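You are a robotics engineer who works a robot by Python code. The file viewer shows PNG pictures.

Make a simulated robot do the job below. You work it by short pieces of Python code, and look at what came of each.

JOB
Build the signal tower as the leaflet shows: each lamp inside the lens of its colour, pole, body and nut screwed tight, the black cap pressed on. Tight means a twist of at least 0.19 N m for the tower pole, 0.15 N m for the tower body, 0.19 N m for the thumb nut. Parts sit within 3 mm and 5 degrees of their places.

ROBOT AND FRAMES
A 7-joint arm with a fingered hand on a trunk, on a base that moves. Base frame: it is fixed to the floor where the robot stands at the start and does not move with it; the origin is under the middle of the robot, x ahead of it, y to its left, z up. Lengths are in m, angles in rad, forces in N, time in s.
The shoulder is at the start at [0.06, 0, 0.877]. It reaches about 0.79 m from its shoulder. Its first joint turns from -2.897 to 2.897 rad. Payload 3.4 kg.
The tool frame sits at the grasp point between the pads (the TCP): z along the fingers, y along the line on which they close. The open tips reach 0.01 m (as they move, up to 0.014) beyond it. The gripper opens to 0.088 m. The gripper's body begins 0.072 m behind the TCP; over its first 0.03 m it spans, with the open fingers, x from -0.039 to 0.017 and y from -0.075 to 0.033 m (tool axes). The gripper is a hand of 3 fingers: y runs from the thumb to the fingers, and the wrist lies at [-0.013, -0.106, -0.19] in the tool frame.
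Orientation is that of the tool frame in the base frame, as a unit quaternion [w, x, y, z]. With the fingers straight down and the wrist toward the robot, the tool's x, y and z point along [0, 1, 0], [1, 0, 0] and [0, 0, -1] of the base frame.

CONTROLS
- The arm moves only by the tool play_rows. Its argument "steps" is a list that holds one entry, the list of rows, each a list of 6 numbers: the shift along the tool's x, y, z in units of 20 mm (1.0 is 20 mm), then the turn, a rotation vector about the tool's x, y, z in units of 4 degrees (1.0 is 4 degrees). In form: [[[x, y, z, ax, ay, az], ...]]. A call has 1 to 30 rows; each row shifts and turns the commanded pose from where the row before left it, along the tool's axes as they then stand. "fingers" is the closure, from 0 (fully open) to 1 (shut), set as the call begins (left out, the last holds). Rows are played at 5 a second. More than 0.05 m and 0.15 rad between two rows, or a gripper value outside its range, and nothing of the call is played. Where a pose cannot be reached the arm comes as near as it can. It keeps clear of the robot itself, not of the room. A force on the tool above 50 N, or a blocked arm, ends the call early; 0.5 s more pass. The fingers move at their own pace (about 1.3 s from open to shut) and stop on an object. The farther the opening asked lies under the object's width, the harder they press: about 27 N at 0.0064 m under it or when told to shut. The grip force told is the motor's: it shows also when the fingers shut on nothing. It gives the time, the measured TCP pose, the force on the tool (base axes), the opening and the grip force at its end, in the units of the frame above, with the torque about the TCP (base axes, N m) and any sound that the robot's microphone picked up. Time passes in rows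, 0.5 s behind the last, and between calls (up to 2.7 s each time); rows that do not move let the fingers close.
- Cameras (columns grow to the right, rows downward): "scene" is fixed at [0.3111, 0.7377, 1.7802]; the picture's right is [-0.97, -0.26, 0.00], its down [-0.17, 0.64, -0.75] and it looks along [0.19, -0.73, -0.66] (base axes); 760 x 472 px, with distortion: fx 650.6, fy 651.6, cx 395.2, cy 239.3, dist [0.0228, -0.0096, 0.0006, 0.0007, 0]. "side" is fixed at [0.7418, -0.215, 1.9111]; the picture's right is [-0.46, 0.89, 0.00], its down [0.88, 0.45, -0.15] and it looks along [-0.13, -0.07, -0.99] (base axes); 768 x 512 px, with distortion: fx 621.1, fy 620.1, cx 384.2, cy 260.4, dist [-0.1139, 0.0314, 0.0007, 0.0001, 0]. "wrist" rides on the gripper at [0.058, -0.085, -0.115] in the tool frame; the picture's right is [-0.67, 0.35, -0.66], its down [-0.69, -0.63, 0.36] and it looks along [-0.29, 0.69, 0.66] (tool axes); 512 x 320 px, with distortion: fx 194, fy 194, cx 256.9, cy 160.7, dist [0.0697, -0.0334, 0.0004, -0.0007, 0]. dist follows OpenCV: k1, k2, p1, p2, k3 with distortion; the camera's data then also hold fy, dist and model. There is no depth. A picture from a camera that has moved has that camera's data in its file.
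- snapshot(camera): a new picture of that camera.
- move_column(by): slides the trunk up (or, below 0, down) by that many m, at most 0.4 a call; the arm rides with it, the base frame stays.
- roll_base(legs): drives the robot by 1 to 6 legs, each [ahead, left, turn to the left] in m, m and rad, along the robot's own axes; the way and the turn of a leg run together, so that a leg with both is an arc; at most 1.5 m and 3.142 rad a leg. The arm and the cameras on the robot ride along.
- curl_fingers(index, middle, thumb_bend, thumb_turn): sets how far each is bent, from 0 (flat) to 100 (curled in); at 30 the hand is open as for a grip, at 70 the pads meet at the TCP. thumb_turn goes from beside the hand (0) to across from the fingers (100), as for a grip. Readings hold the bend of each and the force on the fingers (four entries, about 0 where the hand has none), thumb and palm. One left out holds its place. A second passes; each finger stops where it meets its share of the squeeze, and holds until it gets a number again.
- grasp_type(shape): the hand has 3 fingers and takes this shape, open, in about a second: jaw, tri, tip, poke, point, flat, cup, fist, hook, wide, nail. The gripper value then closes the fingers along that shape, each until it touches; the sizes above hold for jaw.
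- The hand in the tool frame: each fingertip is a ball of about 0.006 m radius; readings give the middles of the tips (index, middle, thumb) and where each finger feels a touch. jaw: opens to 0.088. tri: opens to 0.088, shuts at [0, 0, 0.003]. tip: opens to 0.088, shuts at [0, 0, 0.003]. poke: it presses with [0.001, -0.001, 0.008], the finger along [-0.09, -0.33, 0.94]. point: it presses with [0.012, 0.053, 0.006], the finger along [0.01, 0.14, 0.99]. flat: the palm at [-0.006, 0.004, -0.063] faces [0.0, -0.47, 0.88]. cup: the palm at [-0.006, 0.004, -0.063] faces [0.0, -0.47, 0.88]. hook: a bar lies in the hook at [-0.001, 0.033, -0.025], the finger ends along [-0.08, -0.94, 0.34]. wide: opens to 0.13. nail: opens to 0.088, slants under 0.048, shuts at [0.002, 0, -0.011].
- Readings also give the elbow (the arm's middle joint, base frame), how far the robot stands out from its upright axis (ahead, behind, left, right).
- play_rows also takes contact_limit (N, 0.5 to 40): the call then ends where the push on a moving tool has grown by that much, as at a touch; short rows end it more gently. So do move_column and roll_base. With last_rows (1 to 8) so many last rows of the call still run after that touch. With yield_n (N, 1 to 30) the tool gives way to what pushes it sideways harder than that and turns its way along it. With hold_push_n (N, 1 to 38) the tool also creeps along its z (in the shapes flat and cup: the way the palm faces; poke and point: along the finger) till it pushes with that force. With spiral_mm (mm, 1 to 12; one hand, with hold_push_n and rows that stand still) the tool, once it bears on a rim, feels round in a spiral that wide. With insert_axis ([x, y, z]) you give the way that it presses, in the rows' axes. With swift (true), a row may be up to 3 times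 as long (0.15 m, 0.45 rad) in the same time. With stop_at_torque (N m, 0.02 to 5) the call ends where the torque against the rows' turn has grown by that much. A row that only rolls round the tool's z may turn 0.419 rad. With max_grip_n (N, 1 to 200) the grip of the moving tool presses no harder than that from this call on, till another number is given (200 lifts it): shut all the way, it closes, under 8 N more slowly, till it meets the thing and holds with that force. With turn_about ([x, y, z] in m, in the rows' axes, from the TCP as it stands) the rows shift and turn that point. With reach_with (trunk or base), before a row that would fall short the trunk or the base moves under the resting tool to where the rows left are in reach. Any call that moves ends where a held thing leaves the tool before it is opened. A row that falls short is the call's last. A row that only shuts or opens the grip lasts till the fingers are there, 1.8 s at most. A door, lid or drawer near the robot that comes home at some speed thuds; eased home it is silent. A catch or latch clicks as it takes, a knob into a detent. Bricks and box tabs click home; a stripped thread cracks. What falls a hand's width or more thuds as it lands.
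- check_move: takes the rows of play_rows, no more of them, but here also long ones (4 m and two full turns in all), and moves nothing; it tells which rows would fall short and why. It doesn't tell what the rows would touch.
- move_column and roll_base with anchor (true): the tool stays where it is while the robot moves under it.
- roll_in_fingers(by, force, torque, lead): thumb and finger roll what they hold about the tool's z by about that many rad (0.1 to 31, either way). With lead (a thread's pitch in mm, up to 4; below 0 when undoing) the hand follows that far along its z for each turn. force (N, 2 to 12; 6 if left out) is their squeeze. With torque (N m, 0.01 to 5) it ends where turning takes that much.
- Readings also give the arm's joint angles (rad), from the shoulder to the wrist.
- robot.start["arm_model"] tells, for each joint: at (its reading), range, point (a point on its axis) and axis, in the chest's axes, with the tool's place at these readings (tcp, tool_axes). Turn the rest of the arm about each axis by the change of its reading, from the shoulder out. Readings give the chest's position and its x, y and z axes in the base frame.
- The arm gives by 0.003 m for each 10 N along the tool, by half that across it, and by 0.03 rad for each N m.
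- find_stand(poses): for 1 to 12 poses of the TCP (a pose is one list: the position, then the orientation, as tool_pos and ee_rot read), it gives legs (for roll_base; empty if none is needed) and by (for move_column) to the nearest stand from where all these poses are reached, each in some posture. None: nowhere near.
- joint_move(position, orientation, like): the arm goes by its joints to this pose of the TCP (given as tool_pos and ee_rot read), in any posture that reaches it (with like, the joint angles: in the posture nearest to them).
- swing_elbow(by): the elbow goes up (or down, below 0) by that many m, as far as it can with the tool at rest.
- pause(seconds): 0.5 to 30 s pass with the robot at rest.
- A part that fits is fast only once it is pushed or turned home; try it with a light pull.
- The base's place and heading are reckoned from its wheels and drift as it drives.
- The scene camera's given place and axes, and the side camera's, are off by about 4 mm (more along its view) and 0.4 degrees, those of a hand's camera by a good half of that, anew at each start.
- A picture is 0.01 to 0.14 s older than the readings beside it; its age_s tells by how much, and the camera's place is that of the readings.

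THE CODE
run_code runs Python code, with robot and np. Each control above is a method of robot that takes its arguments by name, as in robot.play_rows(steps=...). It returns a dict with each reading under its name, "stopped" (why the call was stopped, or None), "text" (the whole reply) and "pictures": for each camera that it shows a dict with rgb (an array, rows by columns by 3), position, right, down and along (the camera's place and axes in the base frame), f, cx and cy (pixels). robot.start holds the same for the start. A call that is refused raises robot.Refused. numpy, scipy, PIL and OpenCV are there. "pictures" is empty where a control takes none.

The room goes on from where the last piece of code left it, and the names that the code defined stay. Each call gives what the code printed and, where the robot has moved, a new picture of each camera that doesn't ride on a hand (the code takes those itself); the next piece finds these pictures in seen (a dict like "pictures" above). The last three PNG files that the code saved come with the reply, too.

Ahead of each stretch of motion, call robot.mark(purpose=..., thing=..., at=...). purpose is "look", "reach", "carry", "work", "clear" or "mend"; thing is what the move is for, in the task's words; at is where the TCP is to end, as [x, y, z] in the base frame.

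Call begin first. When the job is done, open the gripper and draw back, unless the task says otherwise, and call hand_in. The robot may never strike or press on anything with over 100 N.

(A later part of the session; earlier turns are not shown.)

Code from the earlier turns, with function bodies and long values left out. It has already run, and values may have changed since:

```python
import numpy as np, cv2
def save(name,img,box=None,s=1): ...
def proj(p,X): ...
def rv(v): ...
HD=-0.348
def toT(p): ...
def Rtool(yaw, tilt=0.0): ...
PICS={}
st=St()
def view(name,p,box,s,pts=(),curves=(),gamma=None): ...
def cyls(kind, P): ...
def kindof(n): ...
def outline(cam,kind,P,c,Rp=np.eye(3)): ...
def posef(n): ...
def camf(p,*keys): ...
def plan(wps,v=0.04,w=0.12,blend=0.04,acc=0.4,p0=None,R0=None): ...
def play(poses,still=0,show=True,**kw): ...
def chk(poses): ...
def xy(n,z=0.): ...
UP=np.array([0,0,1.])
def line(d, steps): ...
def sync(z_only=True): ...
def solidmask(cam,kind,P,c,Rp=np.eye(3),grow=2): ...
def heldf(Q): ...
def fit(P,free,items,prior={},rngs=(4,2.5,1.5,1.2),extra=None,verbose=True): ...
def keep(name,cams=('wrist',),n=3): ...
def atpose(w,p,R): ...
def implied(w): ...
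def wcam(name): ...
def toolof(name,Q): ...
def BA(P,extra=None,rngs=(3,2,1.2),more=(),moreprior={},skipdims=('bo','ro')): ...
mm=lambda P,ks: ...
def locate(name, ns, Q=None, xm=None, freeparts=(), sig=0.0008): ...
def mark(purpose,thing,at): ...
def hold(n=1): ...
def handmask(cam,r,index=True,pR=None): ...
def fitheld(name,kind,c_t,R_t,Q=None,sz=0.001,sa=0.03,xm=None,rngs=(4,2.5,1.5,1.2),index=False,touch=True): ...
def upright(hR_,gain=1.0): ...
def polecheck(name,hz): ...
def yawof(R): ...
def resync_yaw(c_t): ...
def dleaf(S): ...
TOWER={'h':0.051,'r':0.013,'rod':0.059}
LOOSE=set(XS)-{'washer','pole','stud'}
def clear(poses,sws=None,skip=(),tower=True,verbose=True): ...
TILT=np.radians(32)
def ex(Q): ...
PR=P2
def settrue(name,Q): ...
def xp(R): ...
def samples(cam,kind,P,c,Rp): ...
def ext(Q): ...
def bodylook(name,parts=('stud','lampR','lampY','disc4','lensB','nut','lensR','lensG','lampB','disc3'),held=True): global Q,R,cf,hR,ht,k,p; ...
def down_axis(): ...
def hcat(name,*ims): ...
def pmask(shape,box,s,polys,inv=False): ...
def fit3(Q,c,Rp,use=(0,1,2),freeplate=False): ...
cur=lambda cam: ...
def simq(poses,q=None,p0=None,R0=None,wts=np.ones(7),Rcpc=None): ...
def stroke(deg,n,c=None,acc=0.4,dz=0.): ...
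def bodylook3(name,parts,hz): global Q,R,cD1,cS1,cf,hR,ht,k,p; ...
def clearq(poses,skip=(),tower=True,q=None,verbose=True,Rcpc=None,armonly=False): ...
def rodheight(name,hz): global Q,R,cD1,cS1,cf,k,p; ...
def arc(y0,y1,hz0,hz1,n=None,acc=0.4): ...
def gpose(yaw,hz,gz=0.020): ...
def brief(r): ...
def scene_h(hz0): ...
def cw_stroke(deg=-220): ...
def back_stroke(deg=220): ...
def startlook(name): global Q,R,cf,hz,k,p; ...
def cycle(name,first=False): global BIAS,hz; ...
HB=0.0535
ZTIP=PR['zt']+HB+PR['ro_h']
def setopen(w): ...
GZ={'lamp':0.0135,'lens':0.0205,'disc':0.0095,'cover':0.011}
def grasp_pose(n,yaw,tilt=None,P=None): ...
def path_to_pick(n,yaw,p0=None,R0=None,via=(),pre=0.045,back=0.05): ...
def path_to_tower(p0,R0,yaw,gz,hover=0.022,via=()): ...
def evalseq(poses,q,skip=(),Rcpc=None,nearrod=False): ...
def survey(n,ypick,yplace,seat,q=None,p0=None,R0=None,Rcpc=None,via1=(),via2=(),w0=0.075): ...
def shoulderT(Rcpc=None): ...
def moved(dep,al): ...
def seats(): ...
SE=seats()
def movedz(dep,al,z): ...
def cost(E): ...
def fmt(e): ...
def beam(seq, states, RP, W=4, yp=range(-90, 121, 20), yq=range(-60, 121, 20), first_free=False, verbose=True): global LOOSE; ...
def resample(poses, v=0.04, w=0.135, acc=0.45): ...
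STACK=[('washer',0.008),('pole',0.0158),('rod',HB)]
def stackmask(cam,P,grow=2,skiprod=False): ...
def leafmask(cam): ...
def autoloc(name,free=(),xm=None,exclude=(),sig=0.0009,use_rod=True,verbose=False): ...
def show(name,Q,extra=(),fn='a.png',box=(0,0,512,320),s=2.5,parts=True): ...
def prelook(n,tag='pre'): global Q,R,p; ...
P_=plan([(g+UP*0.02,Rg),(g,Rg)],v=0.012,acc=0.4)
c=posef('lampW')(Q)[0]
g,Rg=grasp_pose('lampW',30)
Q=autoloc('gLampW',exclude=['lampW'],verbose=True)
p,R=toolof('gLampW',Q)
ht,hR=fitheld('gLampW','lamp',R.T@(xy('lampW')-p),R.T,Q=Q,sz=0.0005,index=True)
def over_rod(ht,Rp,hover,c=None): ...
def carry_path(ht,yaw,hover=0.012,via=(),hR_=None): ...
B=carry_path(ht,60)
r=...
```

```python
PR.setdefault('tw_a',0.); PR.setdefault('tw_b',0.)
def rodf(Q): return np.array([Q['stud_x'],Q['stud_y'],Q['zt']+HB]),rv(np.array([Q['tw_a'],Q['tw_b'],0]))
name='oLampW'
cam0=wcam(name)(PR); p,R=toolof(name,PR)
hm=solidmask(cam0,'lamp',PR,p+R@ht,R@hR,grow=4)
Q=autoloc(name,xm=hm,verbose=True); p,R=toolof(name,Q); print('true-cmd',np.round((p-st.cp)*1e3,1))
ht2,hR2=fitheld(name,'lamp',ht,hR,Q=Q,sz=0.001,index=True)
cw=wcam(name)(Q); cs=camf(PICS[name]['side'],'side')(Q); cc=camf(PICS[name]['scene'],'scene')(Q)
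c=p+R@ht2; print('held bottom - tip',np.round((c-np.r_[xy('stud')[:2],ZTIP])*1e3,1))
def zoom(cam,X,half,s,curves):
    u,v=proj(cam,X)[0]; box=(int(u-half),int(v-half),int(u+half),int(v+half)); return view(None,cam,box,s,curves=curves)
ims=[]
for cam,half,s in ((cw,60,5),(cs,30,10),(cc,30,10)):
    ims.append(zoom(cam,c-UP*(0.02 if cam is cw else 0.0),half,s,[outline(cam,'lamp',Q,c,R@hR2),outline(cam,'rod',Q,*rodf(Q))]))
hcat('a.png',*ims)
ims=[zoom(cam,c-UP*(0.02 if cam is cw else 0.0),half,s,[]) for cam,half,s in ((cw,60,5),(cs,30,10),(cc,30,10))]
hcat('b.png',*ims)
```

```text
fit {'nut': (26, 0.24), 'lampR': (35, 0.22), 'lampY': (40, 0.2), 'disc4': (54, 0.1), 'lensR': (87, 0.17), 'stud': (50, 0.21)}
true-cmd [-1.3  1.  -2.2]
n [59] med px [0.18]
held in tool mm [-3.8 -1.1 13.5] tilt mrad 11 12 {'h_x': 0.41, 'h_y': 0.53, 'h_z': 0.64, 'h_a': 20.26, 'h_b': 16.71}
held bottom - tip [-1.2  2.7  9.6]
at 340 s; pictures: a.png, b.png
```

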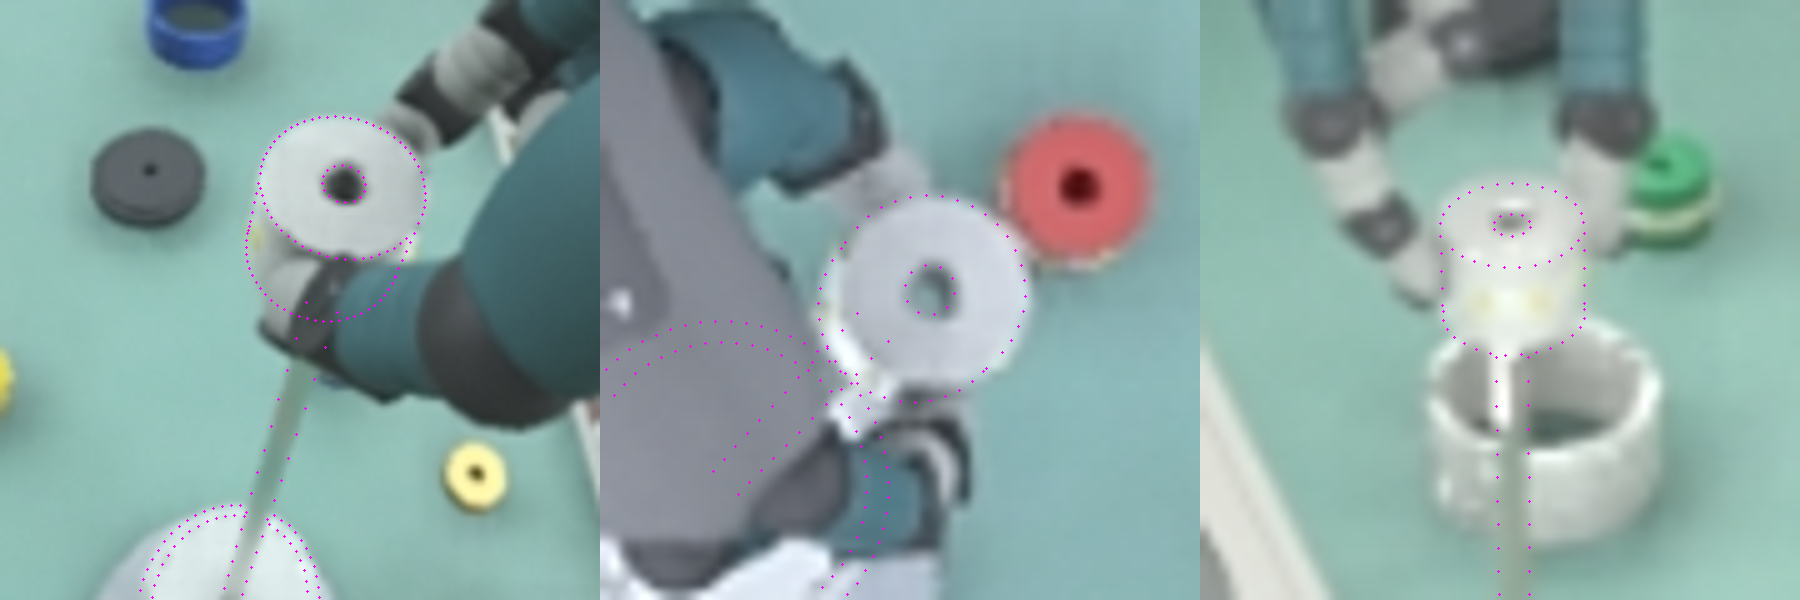

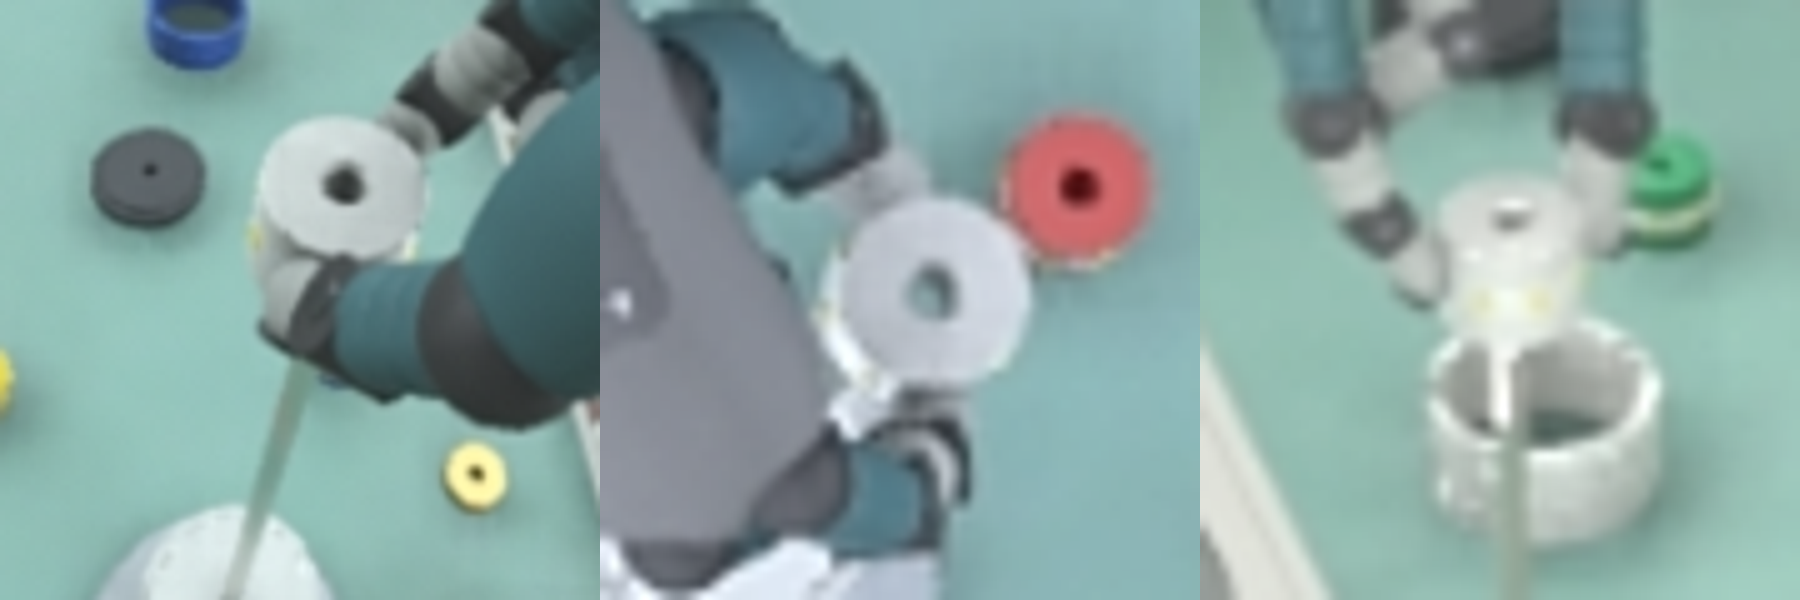

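```python
def capmask(cam,segs):
    m=np.zeros(cam['rgb'].shape[:2],np.uint8)
    for a,b,ra,rb in segs:
        for t_ in np.linspace(0,1,14):
            X=a+(b-a)*t_; d=(X-cam['position'])@cam['along']
            if d<0.02: continue
            uv=proj(cam,X)[0]; cv2.circle(m,(int(round(uv[0]*8)),int(round(uv[1]*8))),int(round(8*((ra+(rb-ra)*t_)*cam['f']/d+0.8))),1,-1,shift=3)
    return m>0
def handsegs(p,R,r):
    ft=np.array(r['fingertips']); T=lambda x:p+R@np.array(x); i,t_=ft[0],ft[2]
    return [(T(t_),T(t_+[0,-0.007,-0.014]),0.0062,0.0075),(T(t_+[0,-0.007,-0.014]),T([0.001,-0.036,-0.045]),0.0075,0.009),(T([0.001,-0.036,-0.045]),T([0,-0.035,-0.09]),0.01,0.014),
            (T(i),T(i+[0,0.008,-0.018]),0.0062,0.0075),(T(i+[0,0.008,-0.018]),T([0.005,0.03,-0.07]),0.0075,0.009),(T(ft[1]),T([-0.009,0.012,-0.035]),0.007,0.008),
            (T([-0.008,0.012,-0.075]),T([-0.012,-0.06,-0.14]),0.026,0.032)]
def gmask(cam,kind,P,c,Rp=np.eye(3),grow=1):
    m=np.zeros(cam['rgb'].shape[:2],np.uint8); ph=np.linspace(0,2*np.pi,40)
    for ri,ro,z0,z1 in cyls(kind,P):
        X=np.vstack([np.c_[ro*np.cos(ph),ro*np.sin(ph),np.full(40,z)] for z in (z0,z1)])@Rp.T+c
        X=X[(X-cam['position'])@cam['along']>0.02]
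        if len(X)>2: cv2.fillConvexPoly(m,cv2.convexHull(np.clip(proj(cam,X),-2000,2000).round().astype(np.int32)),1)
    return cv2.dilate(m,np.ones((2*grow+1,2*grow+1),np.uint8))>0
def tipf(Q): c,Rr=rodf(Q); return c+Rr[:,2]*(ZTIP-c[2])
def wrist_items(name,Q,xm,exclude=()):
    cf=wcam(name); cam=cf(Q); m0=handmask(cam,PICS[name]['r'])|xm
    ns=[n for n in list(LOOSE)+['stud'] if n not in exclude]; dist={n:np.linalg.norm(xy(n)-cam['position']) for n in ns}
    vis=[n for n in ns if (xy(n)-cam['position'])@cam['along']/dist[n]>0.5 and dist[n]<0.6]
    sm={n:solidmask(cam,kindof(n),Q,xy(n)) for n in vis}; tm=stackmask(cam,Q); lm=leafmask(cam); items=[]
    for n in vis:
        m=m0|tm
        if toT(xy(n))[0]>0.31: m=m|lm
        for o_ in vis:
            if dist[o_]<dist[n] and o_!='stud': m=m|sm[o_]
        items.append((cf,kindof(n),posef(n),m))
    return items,m0
def align(name,kind,ht_,hR_,tw=0.003,sa=0.03,cams=('side','scene'),pics=True):
    kk=PICS[name]; r=kk['r']; p,R=toolof(name,PR); cam0=wcam(name)(PR)
    Q=autoloc(name,xm=solidmask(cam0,kind,PR,p+R@ht_,R@hR_,grow=4)); p,R=toolof(name,Q)
    h1,R1=fitheld(name,kind,ht_,hR_,Q=Q,sz=0.001,sa=sa,index=True)
    c0=p+R@h1; ax=R@R1[:,2]; Q.update(h_x=c0[0],h_y=c0[1],h_z=c0[2],h_a=-ax[1],h_b=ax[0]); cw=wcam(name); hm=solidmask(cw(Q),kind,Q,c0,R@R1,grow=2)
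    items,m0=wrist_items(name,Q,hm)
    sk=np.zeros((320,512),bool)
    for k_,z in STACK:
        if k_ not in('washer','pole','rod'): sk|=solidmask(cw(Q),k_,Q,xy('stud',z))
    items+=[(cw,'rod',rodf,m0|sk),(cw,kind,heldf,handmask(cw(Q),r,True))]
    for c_ in cams:
        cf=camf(kk[c_],c_,'L'+c_); m=capmask(cf(Q),handsegs(p,R,r)); items.append((cf,kind,heldf,m))
        if c_=='scene':
            mm=m|gmask(cf(Q),kind,Q,c0,R@R1)|gmask(cf(Q),'rod',dict(Q,ro_h=0.026),rodf(Q)[0])
            for k_,z in STACK:
                if k_ not in('washer','pole','rod'): mm|=gmask(cf(Q),k_,Q,xy('stud',z))
            mm|=capmask(cf(Q),[(tipf(Q),tipf(Q)-UP*0.024,0.004,0.004)]); items.append((cf,'rod',rodf,mm))
    pr={}; 
    for i in range(3): pr[name+'_t%d'%i]=(0,0.0009); pr[name+'_r%d'%i]=(0,0.0025)
    for c_ in cams:
        for i in range(3): Q.setdefault('L%s_t%d'%(c_,i),0.); pr['L%s_t%d'%(c_,i)]=0.0004
    pr.update(tw_a=tw,tw_b=tw); a0=R@hR_[:,2]; pr.update(h_a=(-a0[1],sa),h_b=(a0[0],sa))
    def ex(Q):
        p,R=toolof(name,Q); c,Rp=heldf(Q); o=[(c-p-R@ht_)[2]/0.001]
        if r.get('touch') and r['touch'][0] and r['touch'][2]:
            mid=(np.array(r['touch'][0])+np.array(r['touch'][2]))/2; d=p+R@mid-c; d-=Rp[:,2]*(d@Rp[:,2]); d=R.T@d; o+=[d[1]/0.0007,d[0]/0.002]
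        return o
    Q=fit(Q,list(pr)+['h_x','h_y','h_z'],items,pr,rngs=(2.2,1.5,1.2),extra=ex); p,R=toolof(name,Q); c,Rp=heldf(Q)
    print('held-tip mm',np.round((c-tipf(Q))*1e3,1),'tilt',round(Q['h_a']*1e3),round(Q['h_b']*1e3),'tower',round(Q['tw_a']*1e3,1),round(Q['tw_b']*1e3,1),'in tool',np.round(R.T@(c-p)*1e3,1),'sd',{k:fit.sd[k] for k in('h_x','h_y','h_a','h_b','tw_a','tw_b')})
    if pics:
        L=[(cw(Q),75,4)]+[(camf(kk[c_],c_,'L'+c_)(Q),37,8) for c_ in cams]
        hcat('a.png',*[zoom(cam,c-UP*(0.005 if i==0 else 0.0),half,s,[outline(cam,kind,Q,c,Rp),outline(cam,'rod',Q,*rodf(Q))]) for i,(cam,half,s) in enumerate(L)])
    return Q,R.T@(c-p),R.T@Rp
Q,ht2,hR2=align('oLampW','lamp',ht,hR)
```

```text
n [59] med px [0.18]
held in tool mm [-3.8 -1.1 13.5] tilt mrad 11 12 {'h_x': 0.41, 'h_y': 0.53, 'h_z': 0.64, 'h_a': 20.26, 'h_b': 16.71}
n [103, 0, 26, 0, 35, 39, 54, 87, 0, 52, 96, 61, 33, 40, 49] med px [0.28, None, 0.22, None, 0.2, 0.22, 0.1, 0.18, None, 0.24, 0.23, 0.19, 0.22, 0.24, 0.1]
held-tip mm [-0.9  2.8 10.3] tilt 1 8 tower 0.2 -0.3 in tool [-3.8 -1.3 13.2] sd {'h_x': 0.38, 'h_y': 0.41, 'h_a': 17.42, 'h_b': 15.29, 'tw_a': 2.22, 'tw_b': 1.89}
at 340 s; pictures: a.png
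```

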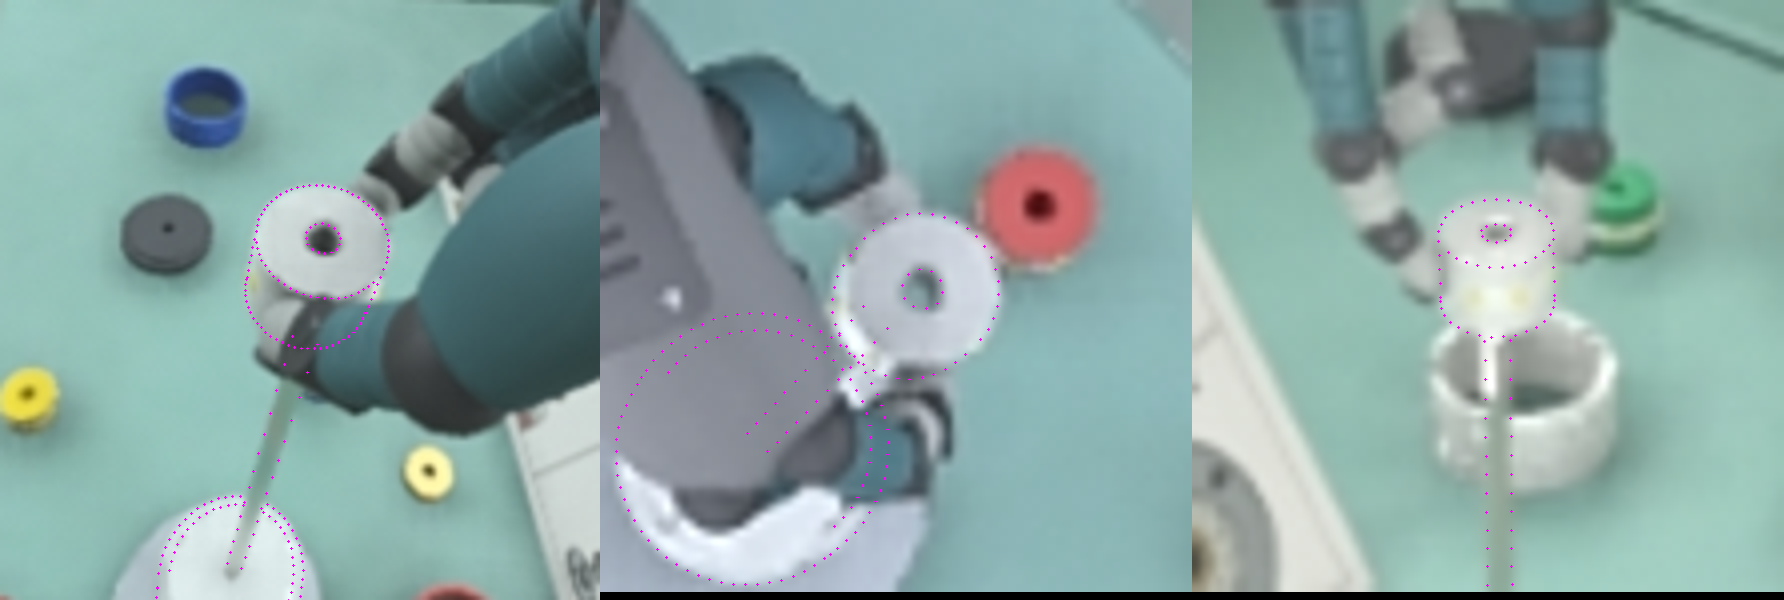

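```python
def centre(name,Q,ht_,hover,n=3,gain=1.0):
    settrue(name,Q); t=tipf(Q); d=t+UP*hover-(st.cp+st.cR@ht_); d[:2]*=gain
    fr={2:[(0.7,0.5),(1,1)],3:[(0.5,0.25),(0.9,0.7),(1,1)],4:[(0.4,0.2),(0.8,0.5),(1,0.8),(1,1)]}[n]
    return [(st.cp+np.r_[d[:2]*a,d[2]*b],st.cR) for a,b in fr]
ht,hR=ht2,hR2
r=play(centre('oLampW',Q,ht,0.003),show=False); brief(r)
keep('oLampW2',cams=('wrist','side','scene'),n=3); Q,ht2,hR2=align('oLampW2','lamp',ht,hR)
```

```text
true-cmd [-1.   1.3 -1.8] [-1.9  3.7 -1.6]
rows 3 meas-cmd mm [ 1.8 -2.2 -0.1] mrad [ 1.4 -2.9  1.1]
  t 341.3 stop None | F [0.2, -0.3, 0.4] M [0.01, 0.01, 0.02] fing [13.3, 0.0, 0.1, 0.1, 13.4, 0.0] w 0.0185 yaw 60 z 1.0745 []
n [58] med px [0.19]
held in tool mm [-4.4 -1.6 12.8] tilt mrad 17 -4 {'h_x': 0.41, 'h_y': 0.53, 'h_z': 0.66, 'h_a': 20.22, 'h_b': 17.08}
n [106, 0, 21, 0, 36, 36, 56, 94, 0, 53, 90, 58, 33, 40, 48] med px [0.36, None, 0.3, None, 0.3, 0.17, 0.08, 0.2, None, 0.2, 0.2, 0.23, 0.25, 0.32, 0.11]
held-tip mm [ 1.7 -1.5  3.3] tilt 6 -9 tower -0.1 -0.6 in tool [-4.5 -1.5 12.8] sd {'h_x': 0.4, 'h_y': 0.4, 'h_a': 16.96, 'h_b': 16.37, 'tw_a': 2.28, 'tw_b': 1.88}
at 341 s; pictures: scene, side, a.png
```

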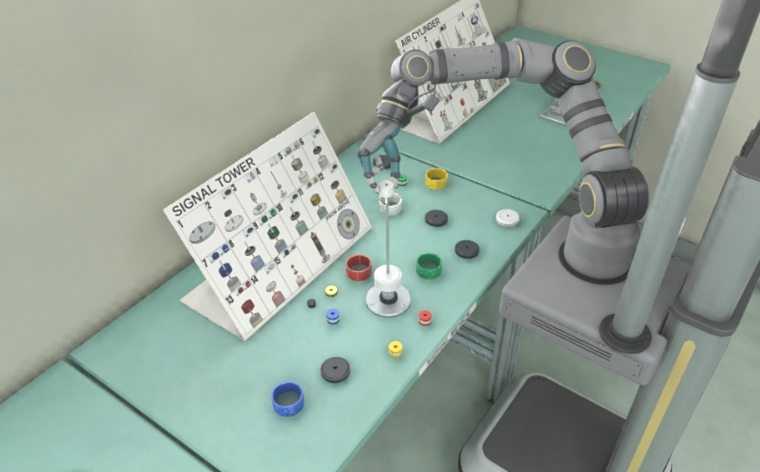

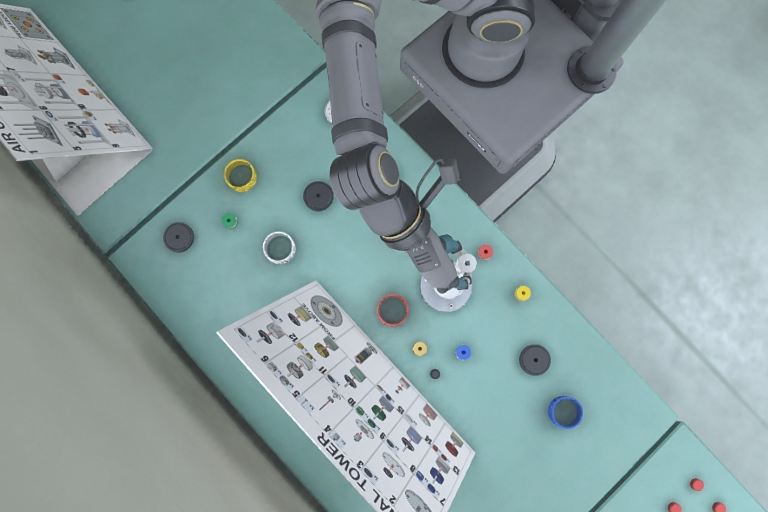

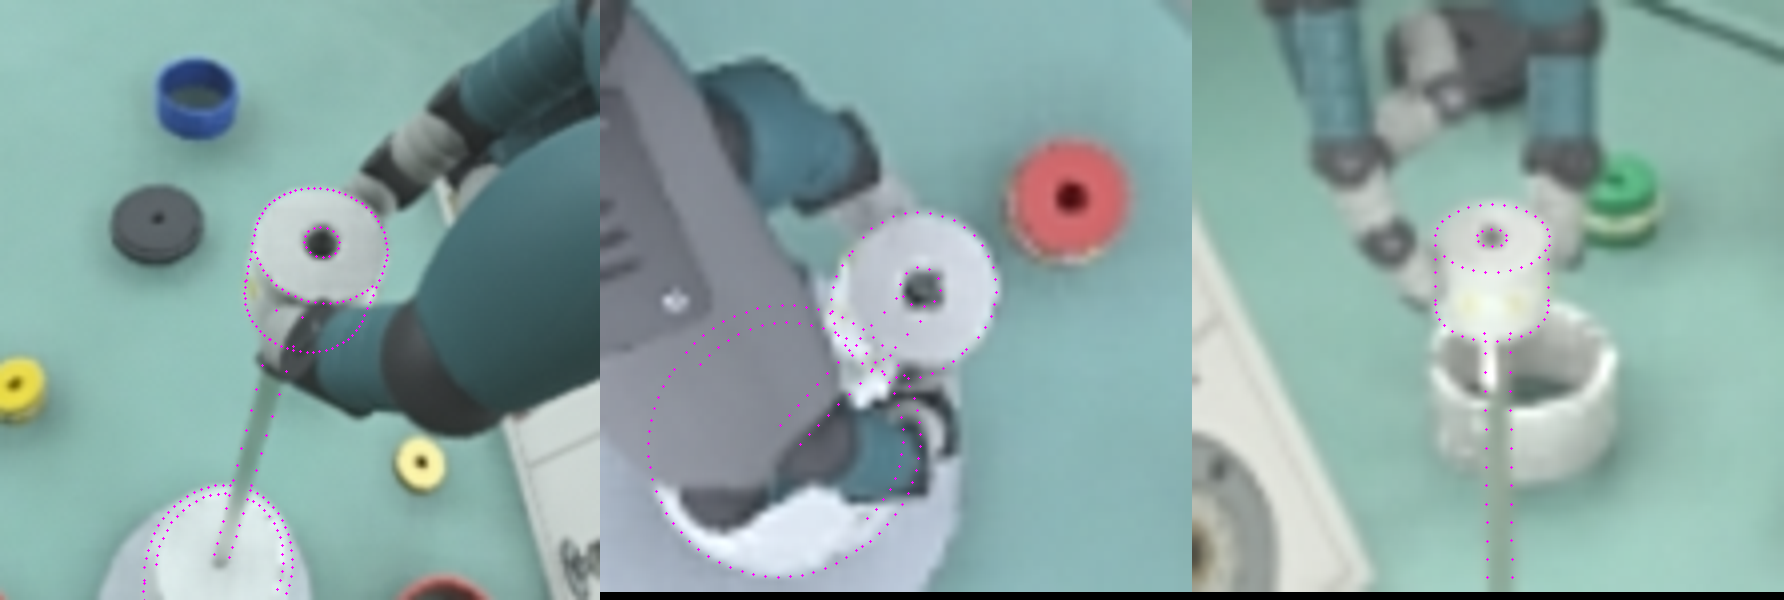

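```python
ht=(ht+ht2)/2
settrue('oLampW2',Q); d=tipf(Q)-heldf(Q)[0]; d[2]=0; d*=0.7
P_=[(st.cp+d*0.7-UP*0.0005,st.cR),(st.cp+d-UP*0.0015,st.cR)]+[(st.cp+d-UP*z,st.cR) for z in (0.003,0.0045,0.006,0.008,0.010,0.013)]
r=play(P_,contact_limit=3); print(r.get('touch'))
keep('oLampW3',cams=('wrist','side','scene'),n=3); Q,ht2,hR2=align('oLampW3','lamp',ht,hR)
```

```text
true-cmd [ 1.3 -0.7  0.3] [-0.1 -1.3  0.1]
stopped: stopped in row 7: the force on the tool changed by as much as was asked; the commanded pose now lies on the row's line, as far along as the tool got
time_s 343.3; tool_pos [0.5869, -0.1689, 1.0688]; ee_rot [-0.251, 0.405, 0.871, 0.116]; contact_force [0.0, -1.3, 0.0]; moment [0.01, -0.03, -0.02]; grip_width 0.0186; grip_force 15.3; finger forces [13.0, 0.0, 0.0, 0.0, 13.7, 0.1]; fingertips [[-0.0003, 0.0145, 0.003], [-0.0069, -0.0024, -0.0485], [0.0012, -0.0176, 0.002]]; joint angles [0.745, 0.956, 1.684, 1.656, -0.349, 1.018, -0.068]; elbow [0.3064, -0.4743, 1.1908]
  * touch : [[0.0005, 0.0112, 0.004], None, [0.0018, -0.0138, 0.0031]]
  * joints allow a turn about the tool's z of : [2.094, -1.571]
  * stopped in row 7 : the force on the tool changed by as much as was asked; the commanded pose now lies on the row's line, as far along as the tool got
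rows 8 meas-cmd mm [1.5 0.8 6.9] mrad [ 2.9 -0.1  2.9]
[[0.0005, 0.0112, 0.004], None, [0.0018, -0.0138, 0.0031]]
n [59] med px [0.17]
held in tool mm [-3.7 -1.5 13.3] tilt mrad 8 10 {'h_x': 0.41, 'h_y': 0.54, 'h_z': 0.67, 'h_a': 20.52, 'h_b': 17.2}
n [105, 0, 17, 0, 37, 38, 56, 95, 0, 55, 95, 62, 34, 37, 49] med px [0.32, None, 0.36, None, 0.32, 0.19, 0.1, 0.16, None, 0.26, 0.16, 0.25, 0.23, 0.28, 0.11]
held-tip mm [ 0.4  1.3 -2.3] tilt -8 -4 tower -0.2 -0.3 in tool [-3.9 -1.5 12.8] sd {'h_x': 0.39, 'h_y': 0.4, 'h_a': 17.25, 'h_b': 16.51, 'tw_a': 2.28, 'tw_b': 1.89}
at 343 s; pictures: scene, side, a.png
```

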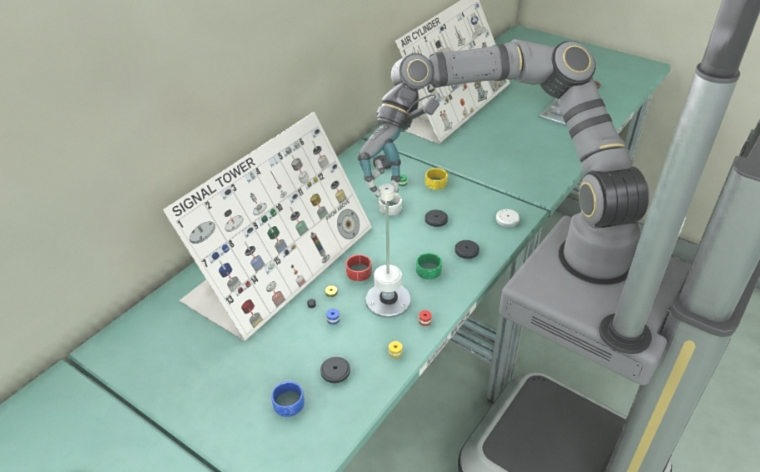

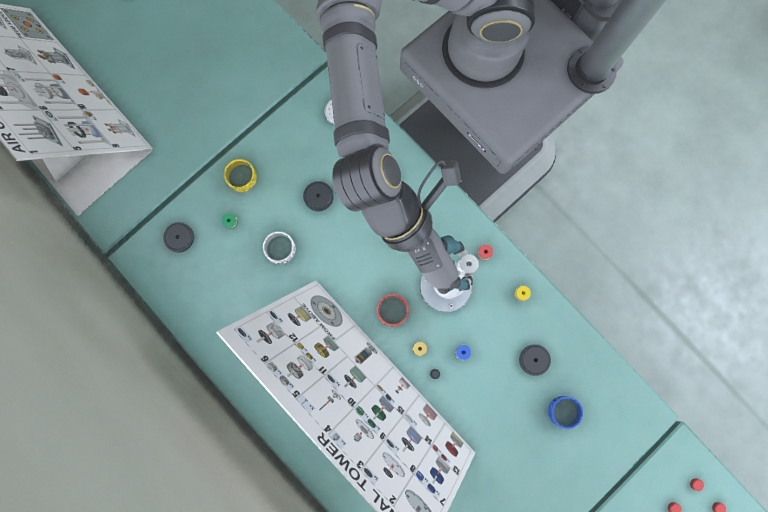

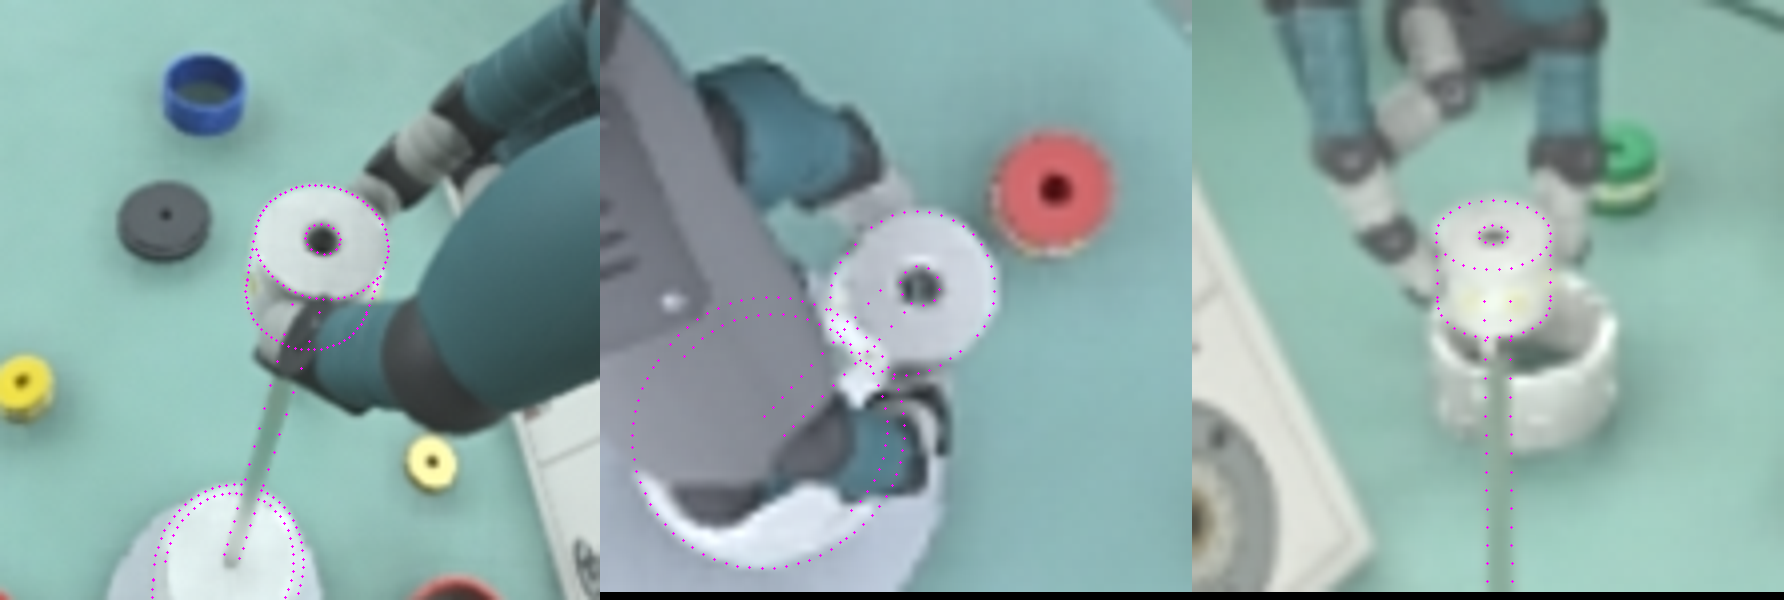

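```python
settrue('oLampW3',Q); d=np.array([-0.0002,-0.0007,0])
P_=[(st.cp+d-UP*z,st.cR) for z in (0.0005,0.002,0.004,0.007,0.011,0.015,0.02,0.024)]
r=play(P_,contact_limit=6); print(r.get('touch'))
keep('oLampW4',cams=('wrist','side','scene'),n=2); save('a.png',PICS['oLampW4']['wrist']['rgb'],box=(170,110,330,260),s=6)
```

```text
true-cmd [0.4 1.4 7.1] [-0.4  0.9  0.6]
stopped: None
time_s 345.4; tool_pos [0.5858, -0.1717, 1.0452]; ee_rot [-0.251, 0.406, 0.871, 0.115]; contact_force [-0.5, 1.2, 0.8]; moment [0.05, 0.03, -0.01]; grip_width 0.0182; grip_force 14.5; finger forces [14.0, 0.1, 0.0, 0.1, 14.0, 0.0]; fingertips [[-0.0003, 0.0145, 0.003], [-0.0069, -0.0024, -0.0485], [0.0003, -0.0175, 0.0021]]; joint angles [0.757, 0.983, 1.651, 1.709, -0.365, 0.965, -0.093]; elbow [0.3068, -0.4805, 1.1857]
  * touch : [[0.0001, 0.0114, 0.0041], None, [0.0002, -0.0141, 0.0026]]
  * joints allow a turn about the tool's z of : [2.269, -1.571]
rows 8 meas-cmd mm [ 0.1 -2.7  0.2] mrad [1.  0.1 1.1]
[[0.0001, 0.0114, 0.0041], None, [0.0002, -0.0141, 0.0026]]
at 345 s; pictures: scene, side, a.png
```

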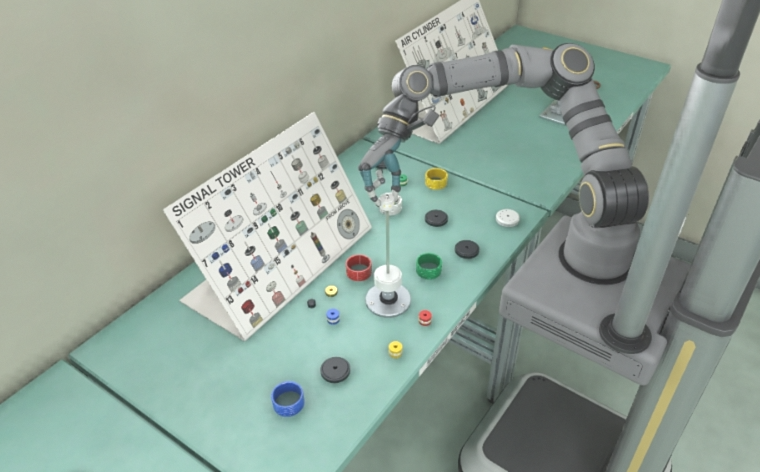

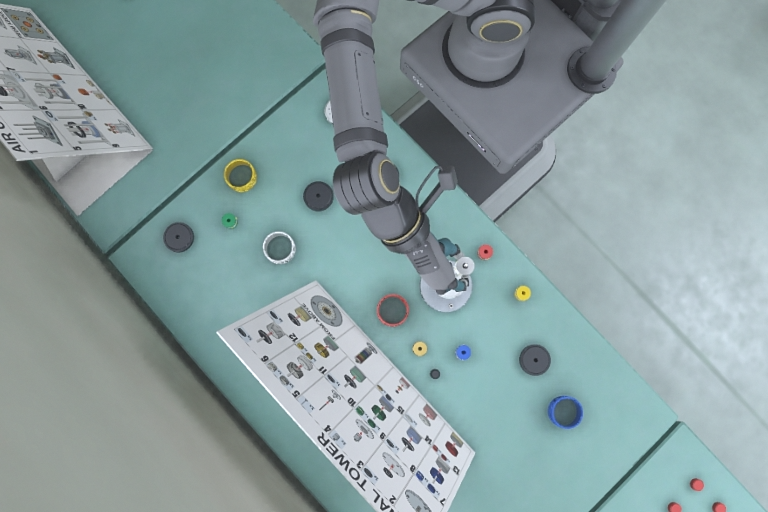

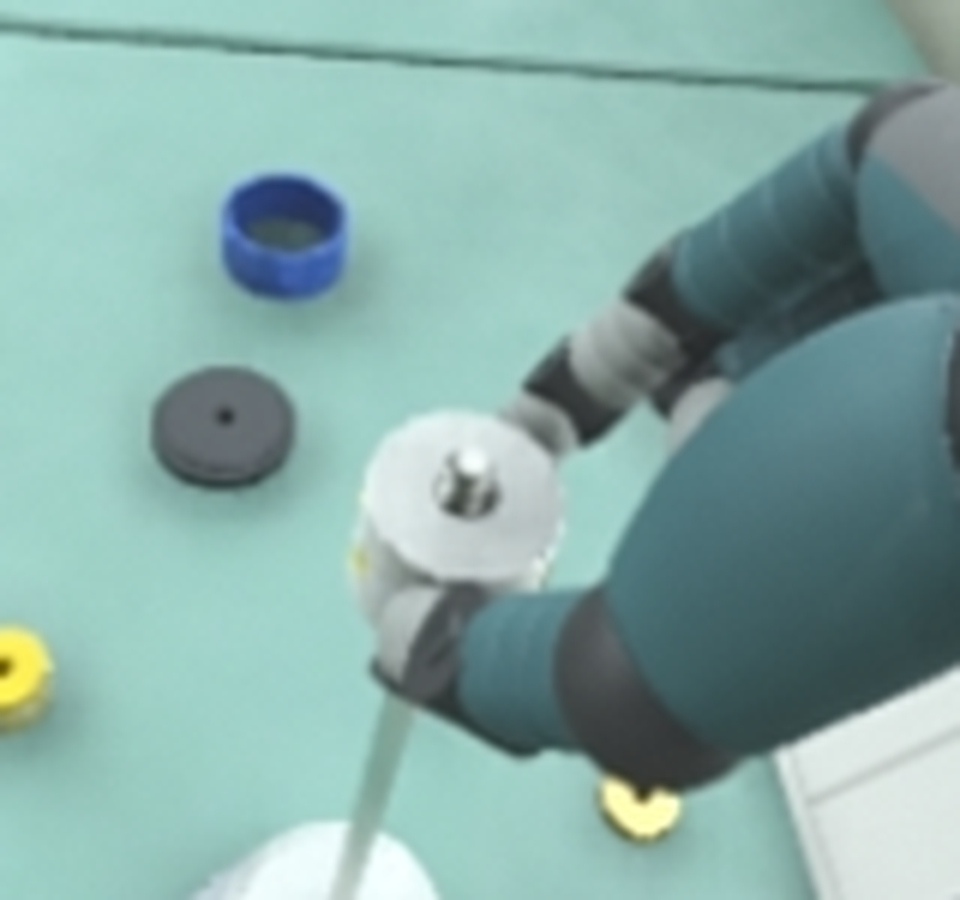

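```python
def bottom(ht_): return (st.cp+st.cR@ht_)[2]-PR['zt']
dz=bottom(ht)-SE['lampW']-0.006
C=plan([(st.cp+[0,0.0005,-dz],None)],v=0.022,acc=0.35); qs=clearq(C)
r=play(C); print(r.get('touch'))
if r['stopped'] is None:
    r=play(line(-UP,[0.002,0.002,0.0015,0.0015,0.001,0.001,0.001,0.001,0.001]),contact_limit=4); sync()
    keep('dLampW',cams=('wrist','side','scene'),n=2); print('bottom',bottom(ht)); save('a.png',PICS['dLampW']['wrist']['rgb'],s=2.5)
```

```text
n 10 err 0 lim 0.69(j4) step 0.04 q [ 0.68  1.2   1.33  1.88 -0.54  0.64 -0.23] sw -64 | trod 6(r8,s6), tower 10(r9,s0), lensR 95(r9,s0), lensG 101(r9,s6)
stopped: None
time_s 347.8; tool_pos [0.5862, -0.1698, 0.8787]; ee_rot [-0.251, 0.406, 0.871, 0.114]; contact_force [-0.3, -0.7, -0.6]; moment [0.02, -0.04, 0.0]; grip_width 0.0181; grip_force 14.9; finger forces [13.2, 0.0, 0.0, 0.0, 13.6, 0.1]; fingertips [[-0.0003, 0.0145, 0.003], [-0.0069, -0.0024, -0.0485], [0.0009, -0.0178, 0.0023]]; joint angles [0.684, 1.197, 1.326, 1.869, -0.527, 0.648, -0.244]; elbow [0.3357, -0.4929, 1.1264]
  * touch : [[-0.0002, 0.0119, 0.0042], None, [0.0013, -0.0143, 0.0026]]
  * joints allow a turn about the tool's z of : [2.967, -1.745]
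rows 10 meas-cmd mm [ 0.5 -1.3 -0.9] mrad [-0.8  0.9  1.6]
[[-0.0002, 0.0119, 0.0042], None, [0.0013, -0.0143, 0.0026]]
stopped: stopped in row 6: the force on the tool changed by as much as was asked; the commanded pose now lies on the row's line, as far along as the tool got
time_s 349.4; tool_pos [0.587, -0.17, 0.8752]; ee_rot [-0.25, 0.405, 0.872, 0.115]; contact_force [-0.9, -0.1, 3.2]; moment [0.02, 0.03, -0.01]; grip_width 0.0181; grip_force 15.2; finger forces [12.9, 0.1, 0.1, 0.0, 13.7, 0.0]; fingertips [[-0.0003, 0.0145, 0.003], [-0.0069, -0.0024, -0.0485], [-0.0009, -0.0184, 0.003]]; joint angles [0.679, 1.206, 1.316, 1.868, -0.531, 0.637, -0.251]; elbow [0.3373, -0.4968, 1.1214]
  * touch : [[0.0015, 0.0115, 0.0039], None, [0.0019, -0.0132, 0.0031]]
  * joints allow a turn about the tool's z of : [2.967, -1.745]
  * stopped in row 6 : the force on the tool changed by as much as was asked; the commanded pose now lies on the row's line, as far along as the tool got
rows 9 meas-cmd mm [ 1.3 -1.5  7.6] mrad [ 0.4 -2.4  3.4]
bottom 0.08052869780632155
at 349 s; pictures: scene, side, a.png
```

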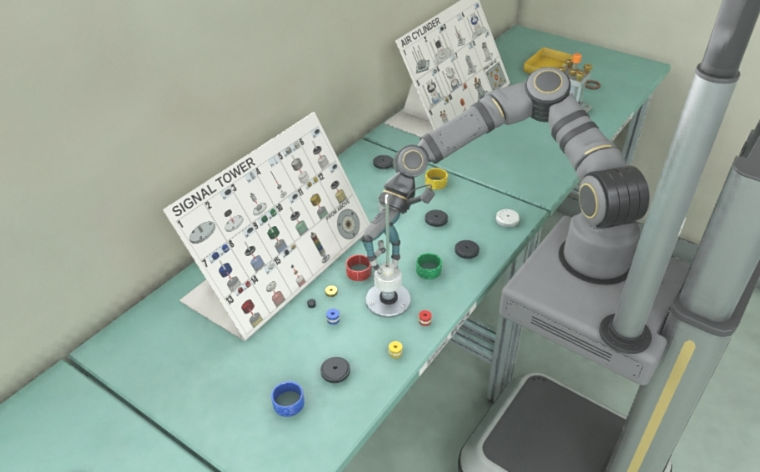

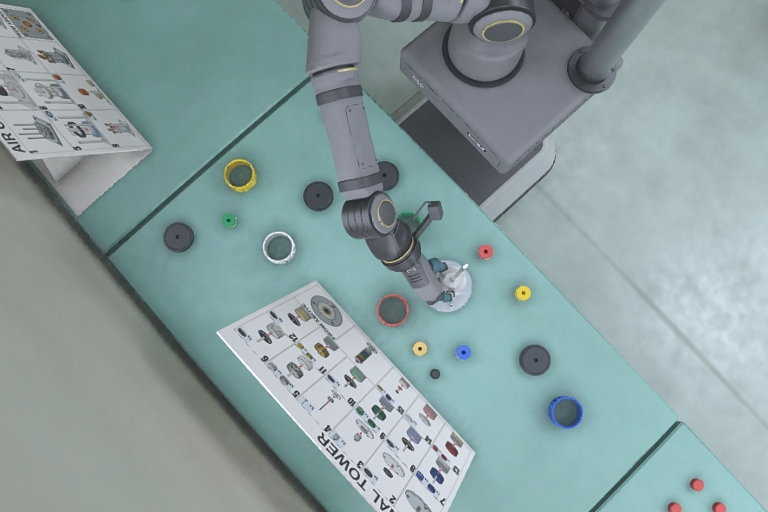

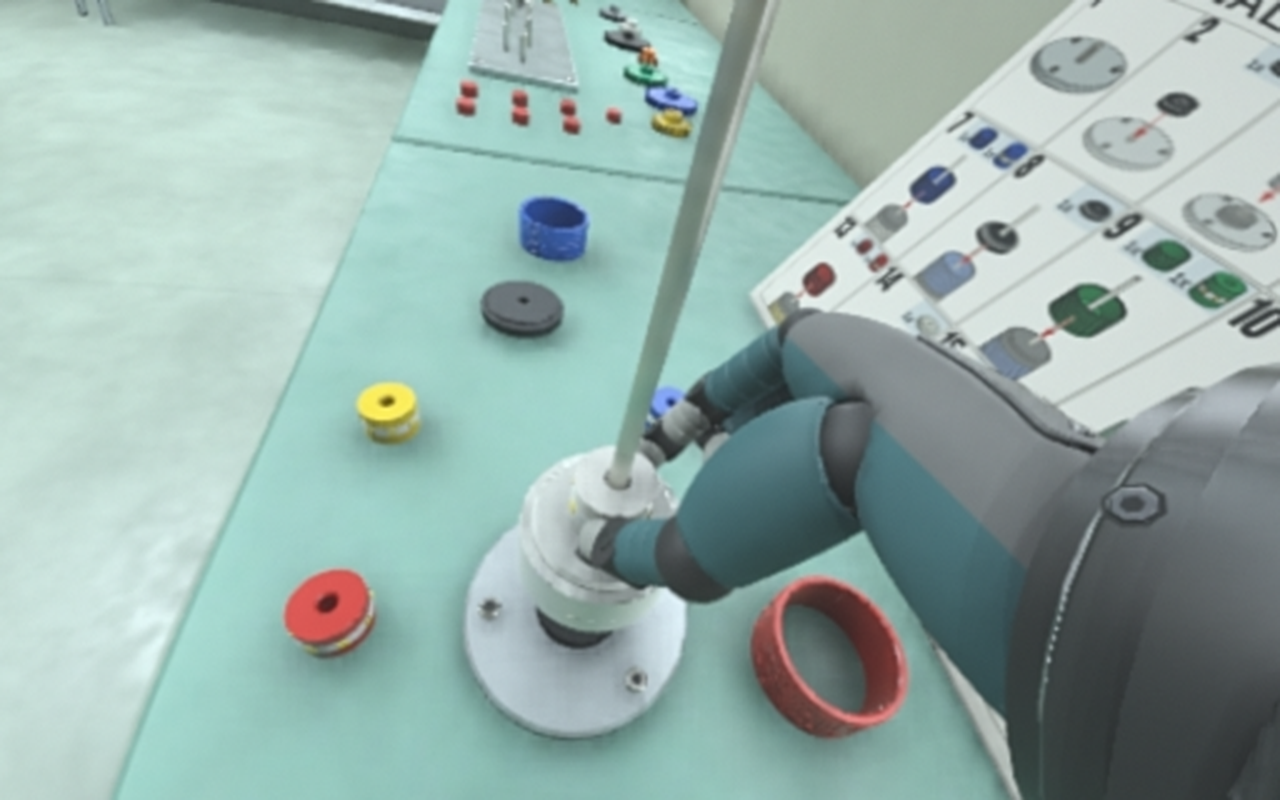

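```python
STACK.append(('lamp',0.080)); TOWER['h']=0.0995
def let_go(thing,closure=0.15,back=0.045,up=0.018,wait=2):
    a=st.cp-xp(st.cR)*back+UP*up
    mark('clear',thing,a)
    r=play(hold(wait)+plan([(a,None)],v=0.022,acc=0.45),fingers=closure,show=False); brief(r); return r
def reach_path(n,yaw,via=(),pre=0.045):
    g,Rg=grasp_pose(n,yaw)
    return plan(list(via)+[(g+UP*(pre+0.03),Rg),(g+UP*pre,Rg)],v=0.04,w=0.125,blend=0.035)
setopen(0.075)
A=path_to_pick('lensW',30); g,Rg=grasp_pose('lensW',30); qs=clearq(A+[(g,Rg)],skip=('lensW',)); qs=clearq(A[3:]+[(g,Rg)],skip=('lensW',),q=qs[2])
```

```text
n 12 err 0 lim 0.58(j2) step 0.09 q [ 0.94  1.48  1.2   1.28 -0.52  0.83 -0.51] sw -70 | tower 8(r0,s6), trod 26(r0,s12), leaf 27(r7,s0), disc2 47(r11,s6)
n 9 err 0 lim 0.58(j2) step 0.09 q [ 0.94  1.48  1.2   1.28 -0.52  0.83 -0.51] sw -70 | leaf 27(r4,s0), disc2 47(r8,s6), lampG 55(r8,s15), lensY 55(r8,s18)
at 349 s; pictures: none, as the robot has not moved
```

```python
r=let_go('white lamp')
A=reach_path('lensW',30); qs=clearq(A,skip=('lensW',))
if r['stopped'] is None and chk(A):
    mark('reach','white lens',g); r=play(A,show=False); brief(r); print(r['joint angles']); print(prelook('lensW'))
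```

```text
rows 6 meas-cmd mm [ 1.8 -1.3 -0.3] mrad [1.  0.1 1.1]
  t 352.3 stop None | F [0.2, -0.3, 0.1] M [-0.01, -0.01, 0.0] fing [0.1, 0.1, 0.1, 0.0, 0.1, 0.1] w 0.0786 yaw 60 z 0.8929 []
n 9 err 0 lim 0.67(j2) step 0.10 q [ 0.96  1.39  1.24  1.31 -0.49  0.87 -0.46] sw -68 | leaf 28(r5,s1), tower 38(r0,s0), trod 62(r0,s0), disc2 68(r8,s6)
every row is in reach
rows 9 meas-cmd mm [ 2.7  0.6 -1.2] mrad [-6.6 -0.4 -1.8]
  t 355.0 stop None | F [-0.8, 0.8, 0.2] M [0.02, 0.01, 0.02] fing [0.0, 0.1, 0.0, 0.0, 0.0, 0.1] w 0.0786 yaw 30 z 0.8458 []
[0.942, 1.382, 1.225, 1.297, -0.471, 0.873, -0.469]
  fit {'lampB': (37, 0.2), 'nut': (29, 0.15), 'lensW': (137, 0.16), 'cap': (20, 0.15), 'lampG': (37, 0.36), 'lensR': (77, 0.12)}
  lensW shift mm [0.2 0.4 0. ]
true-cmd [ 1.4  0.2 -0.6] [-2.2 -0.6  0.6]
True
at 355 s; pictures: scene, side, a.png
```

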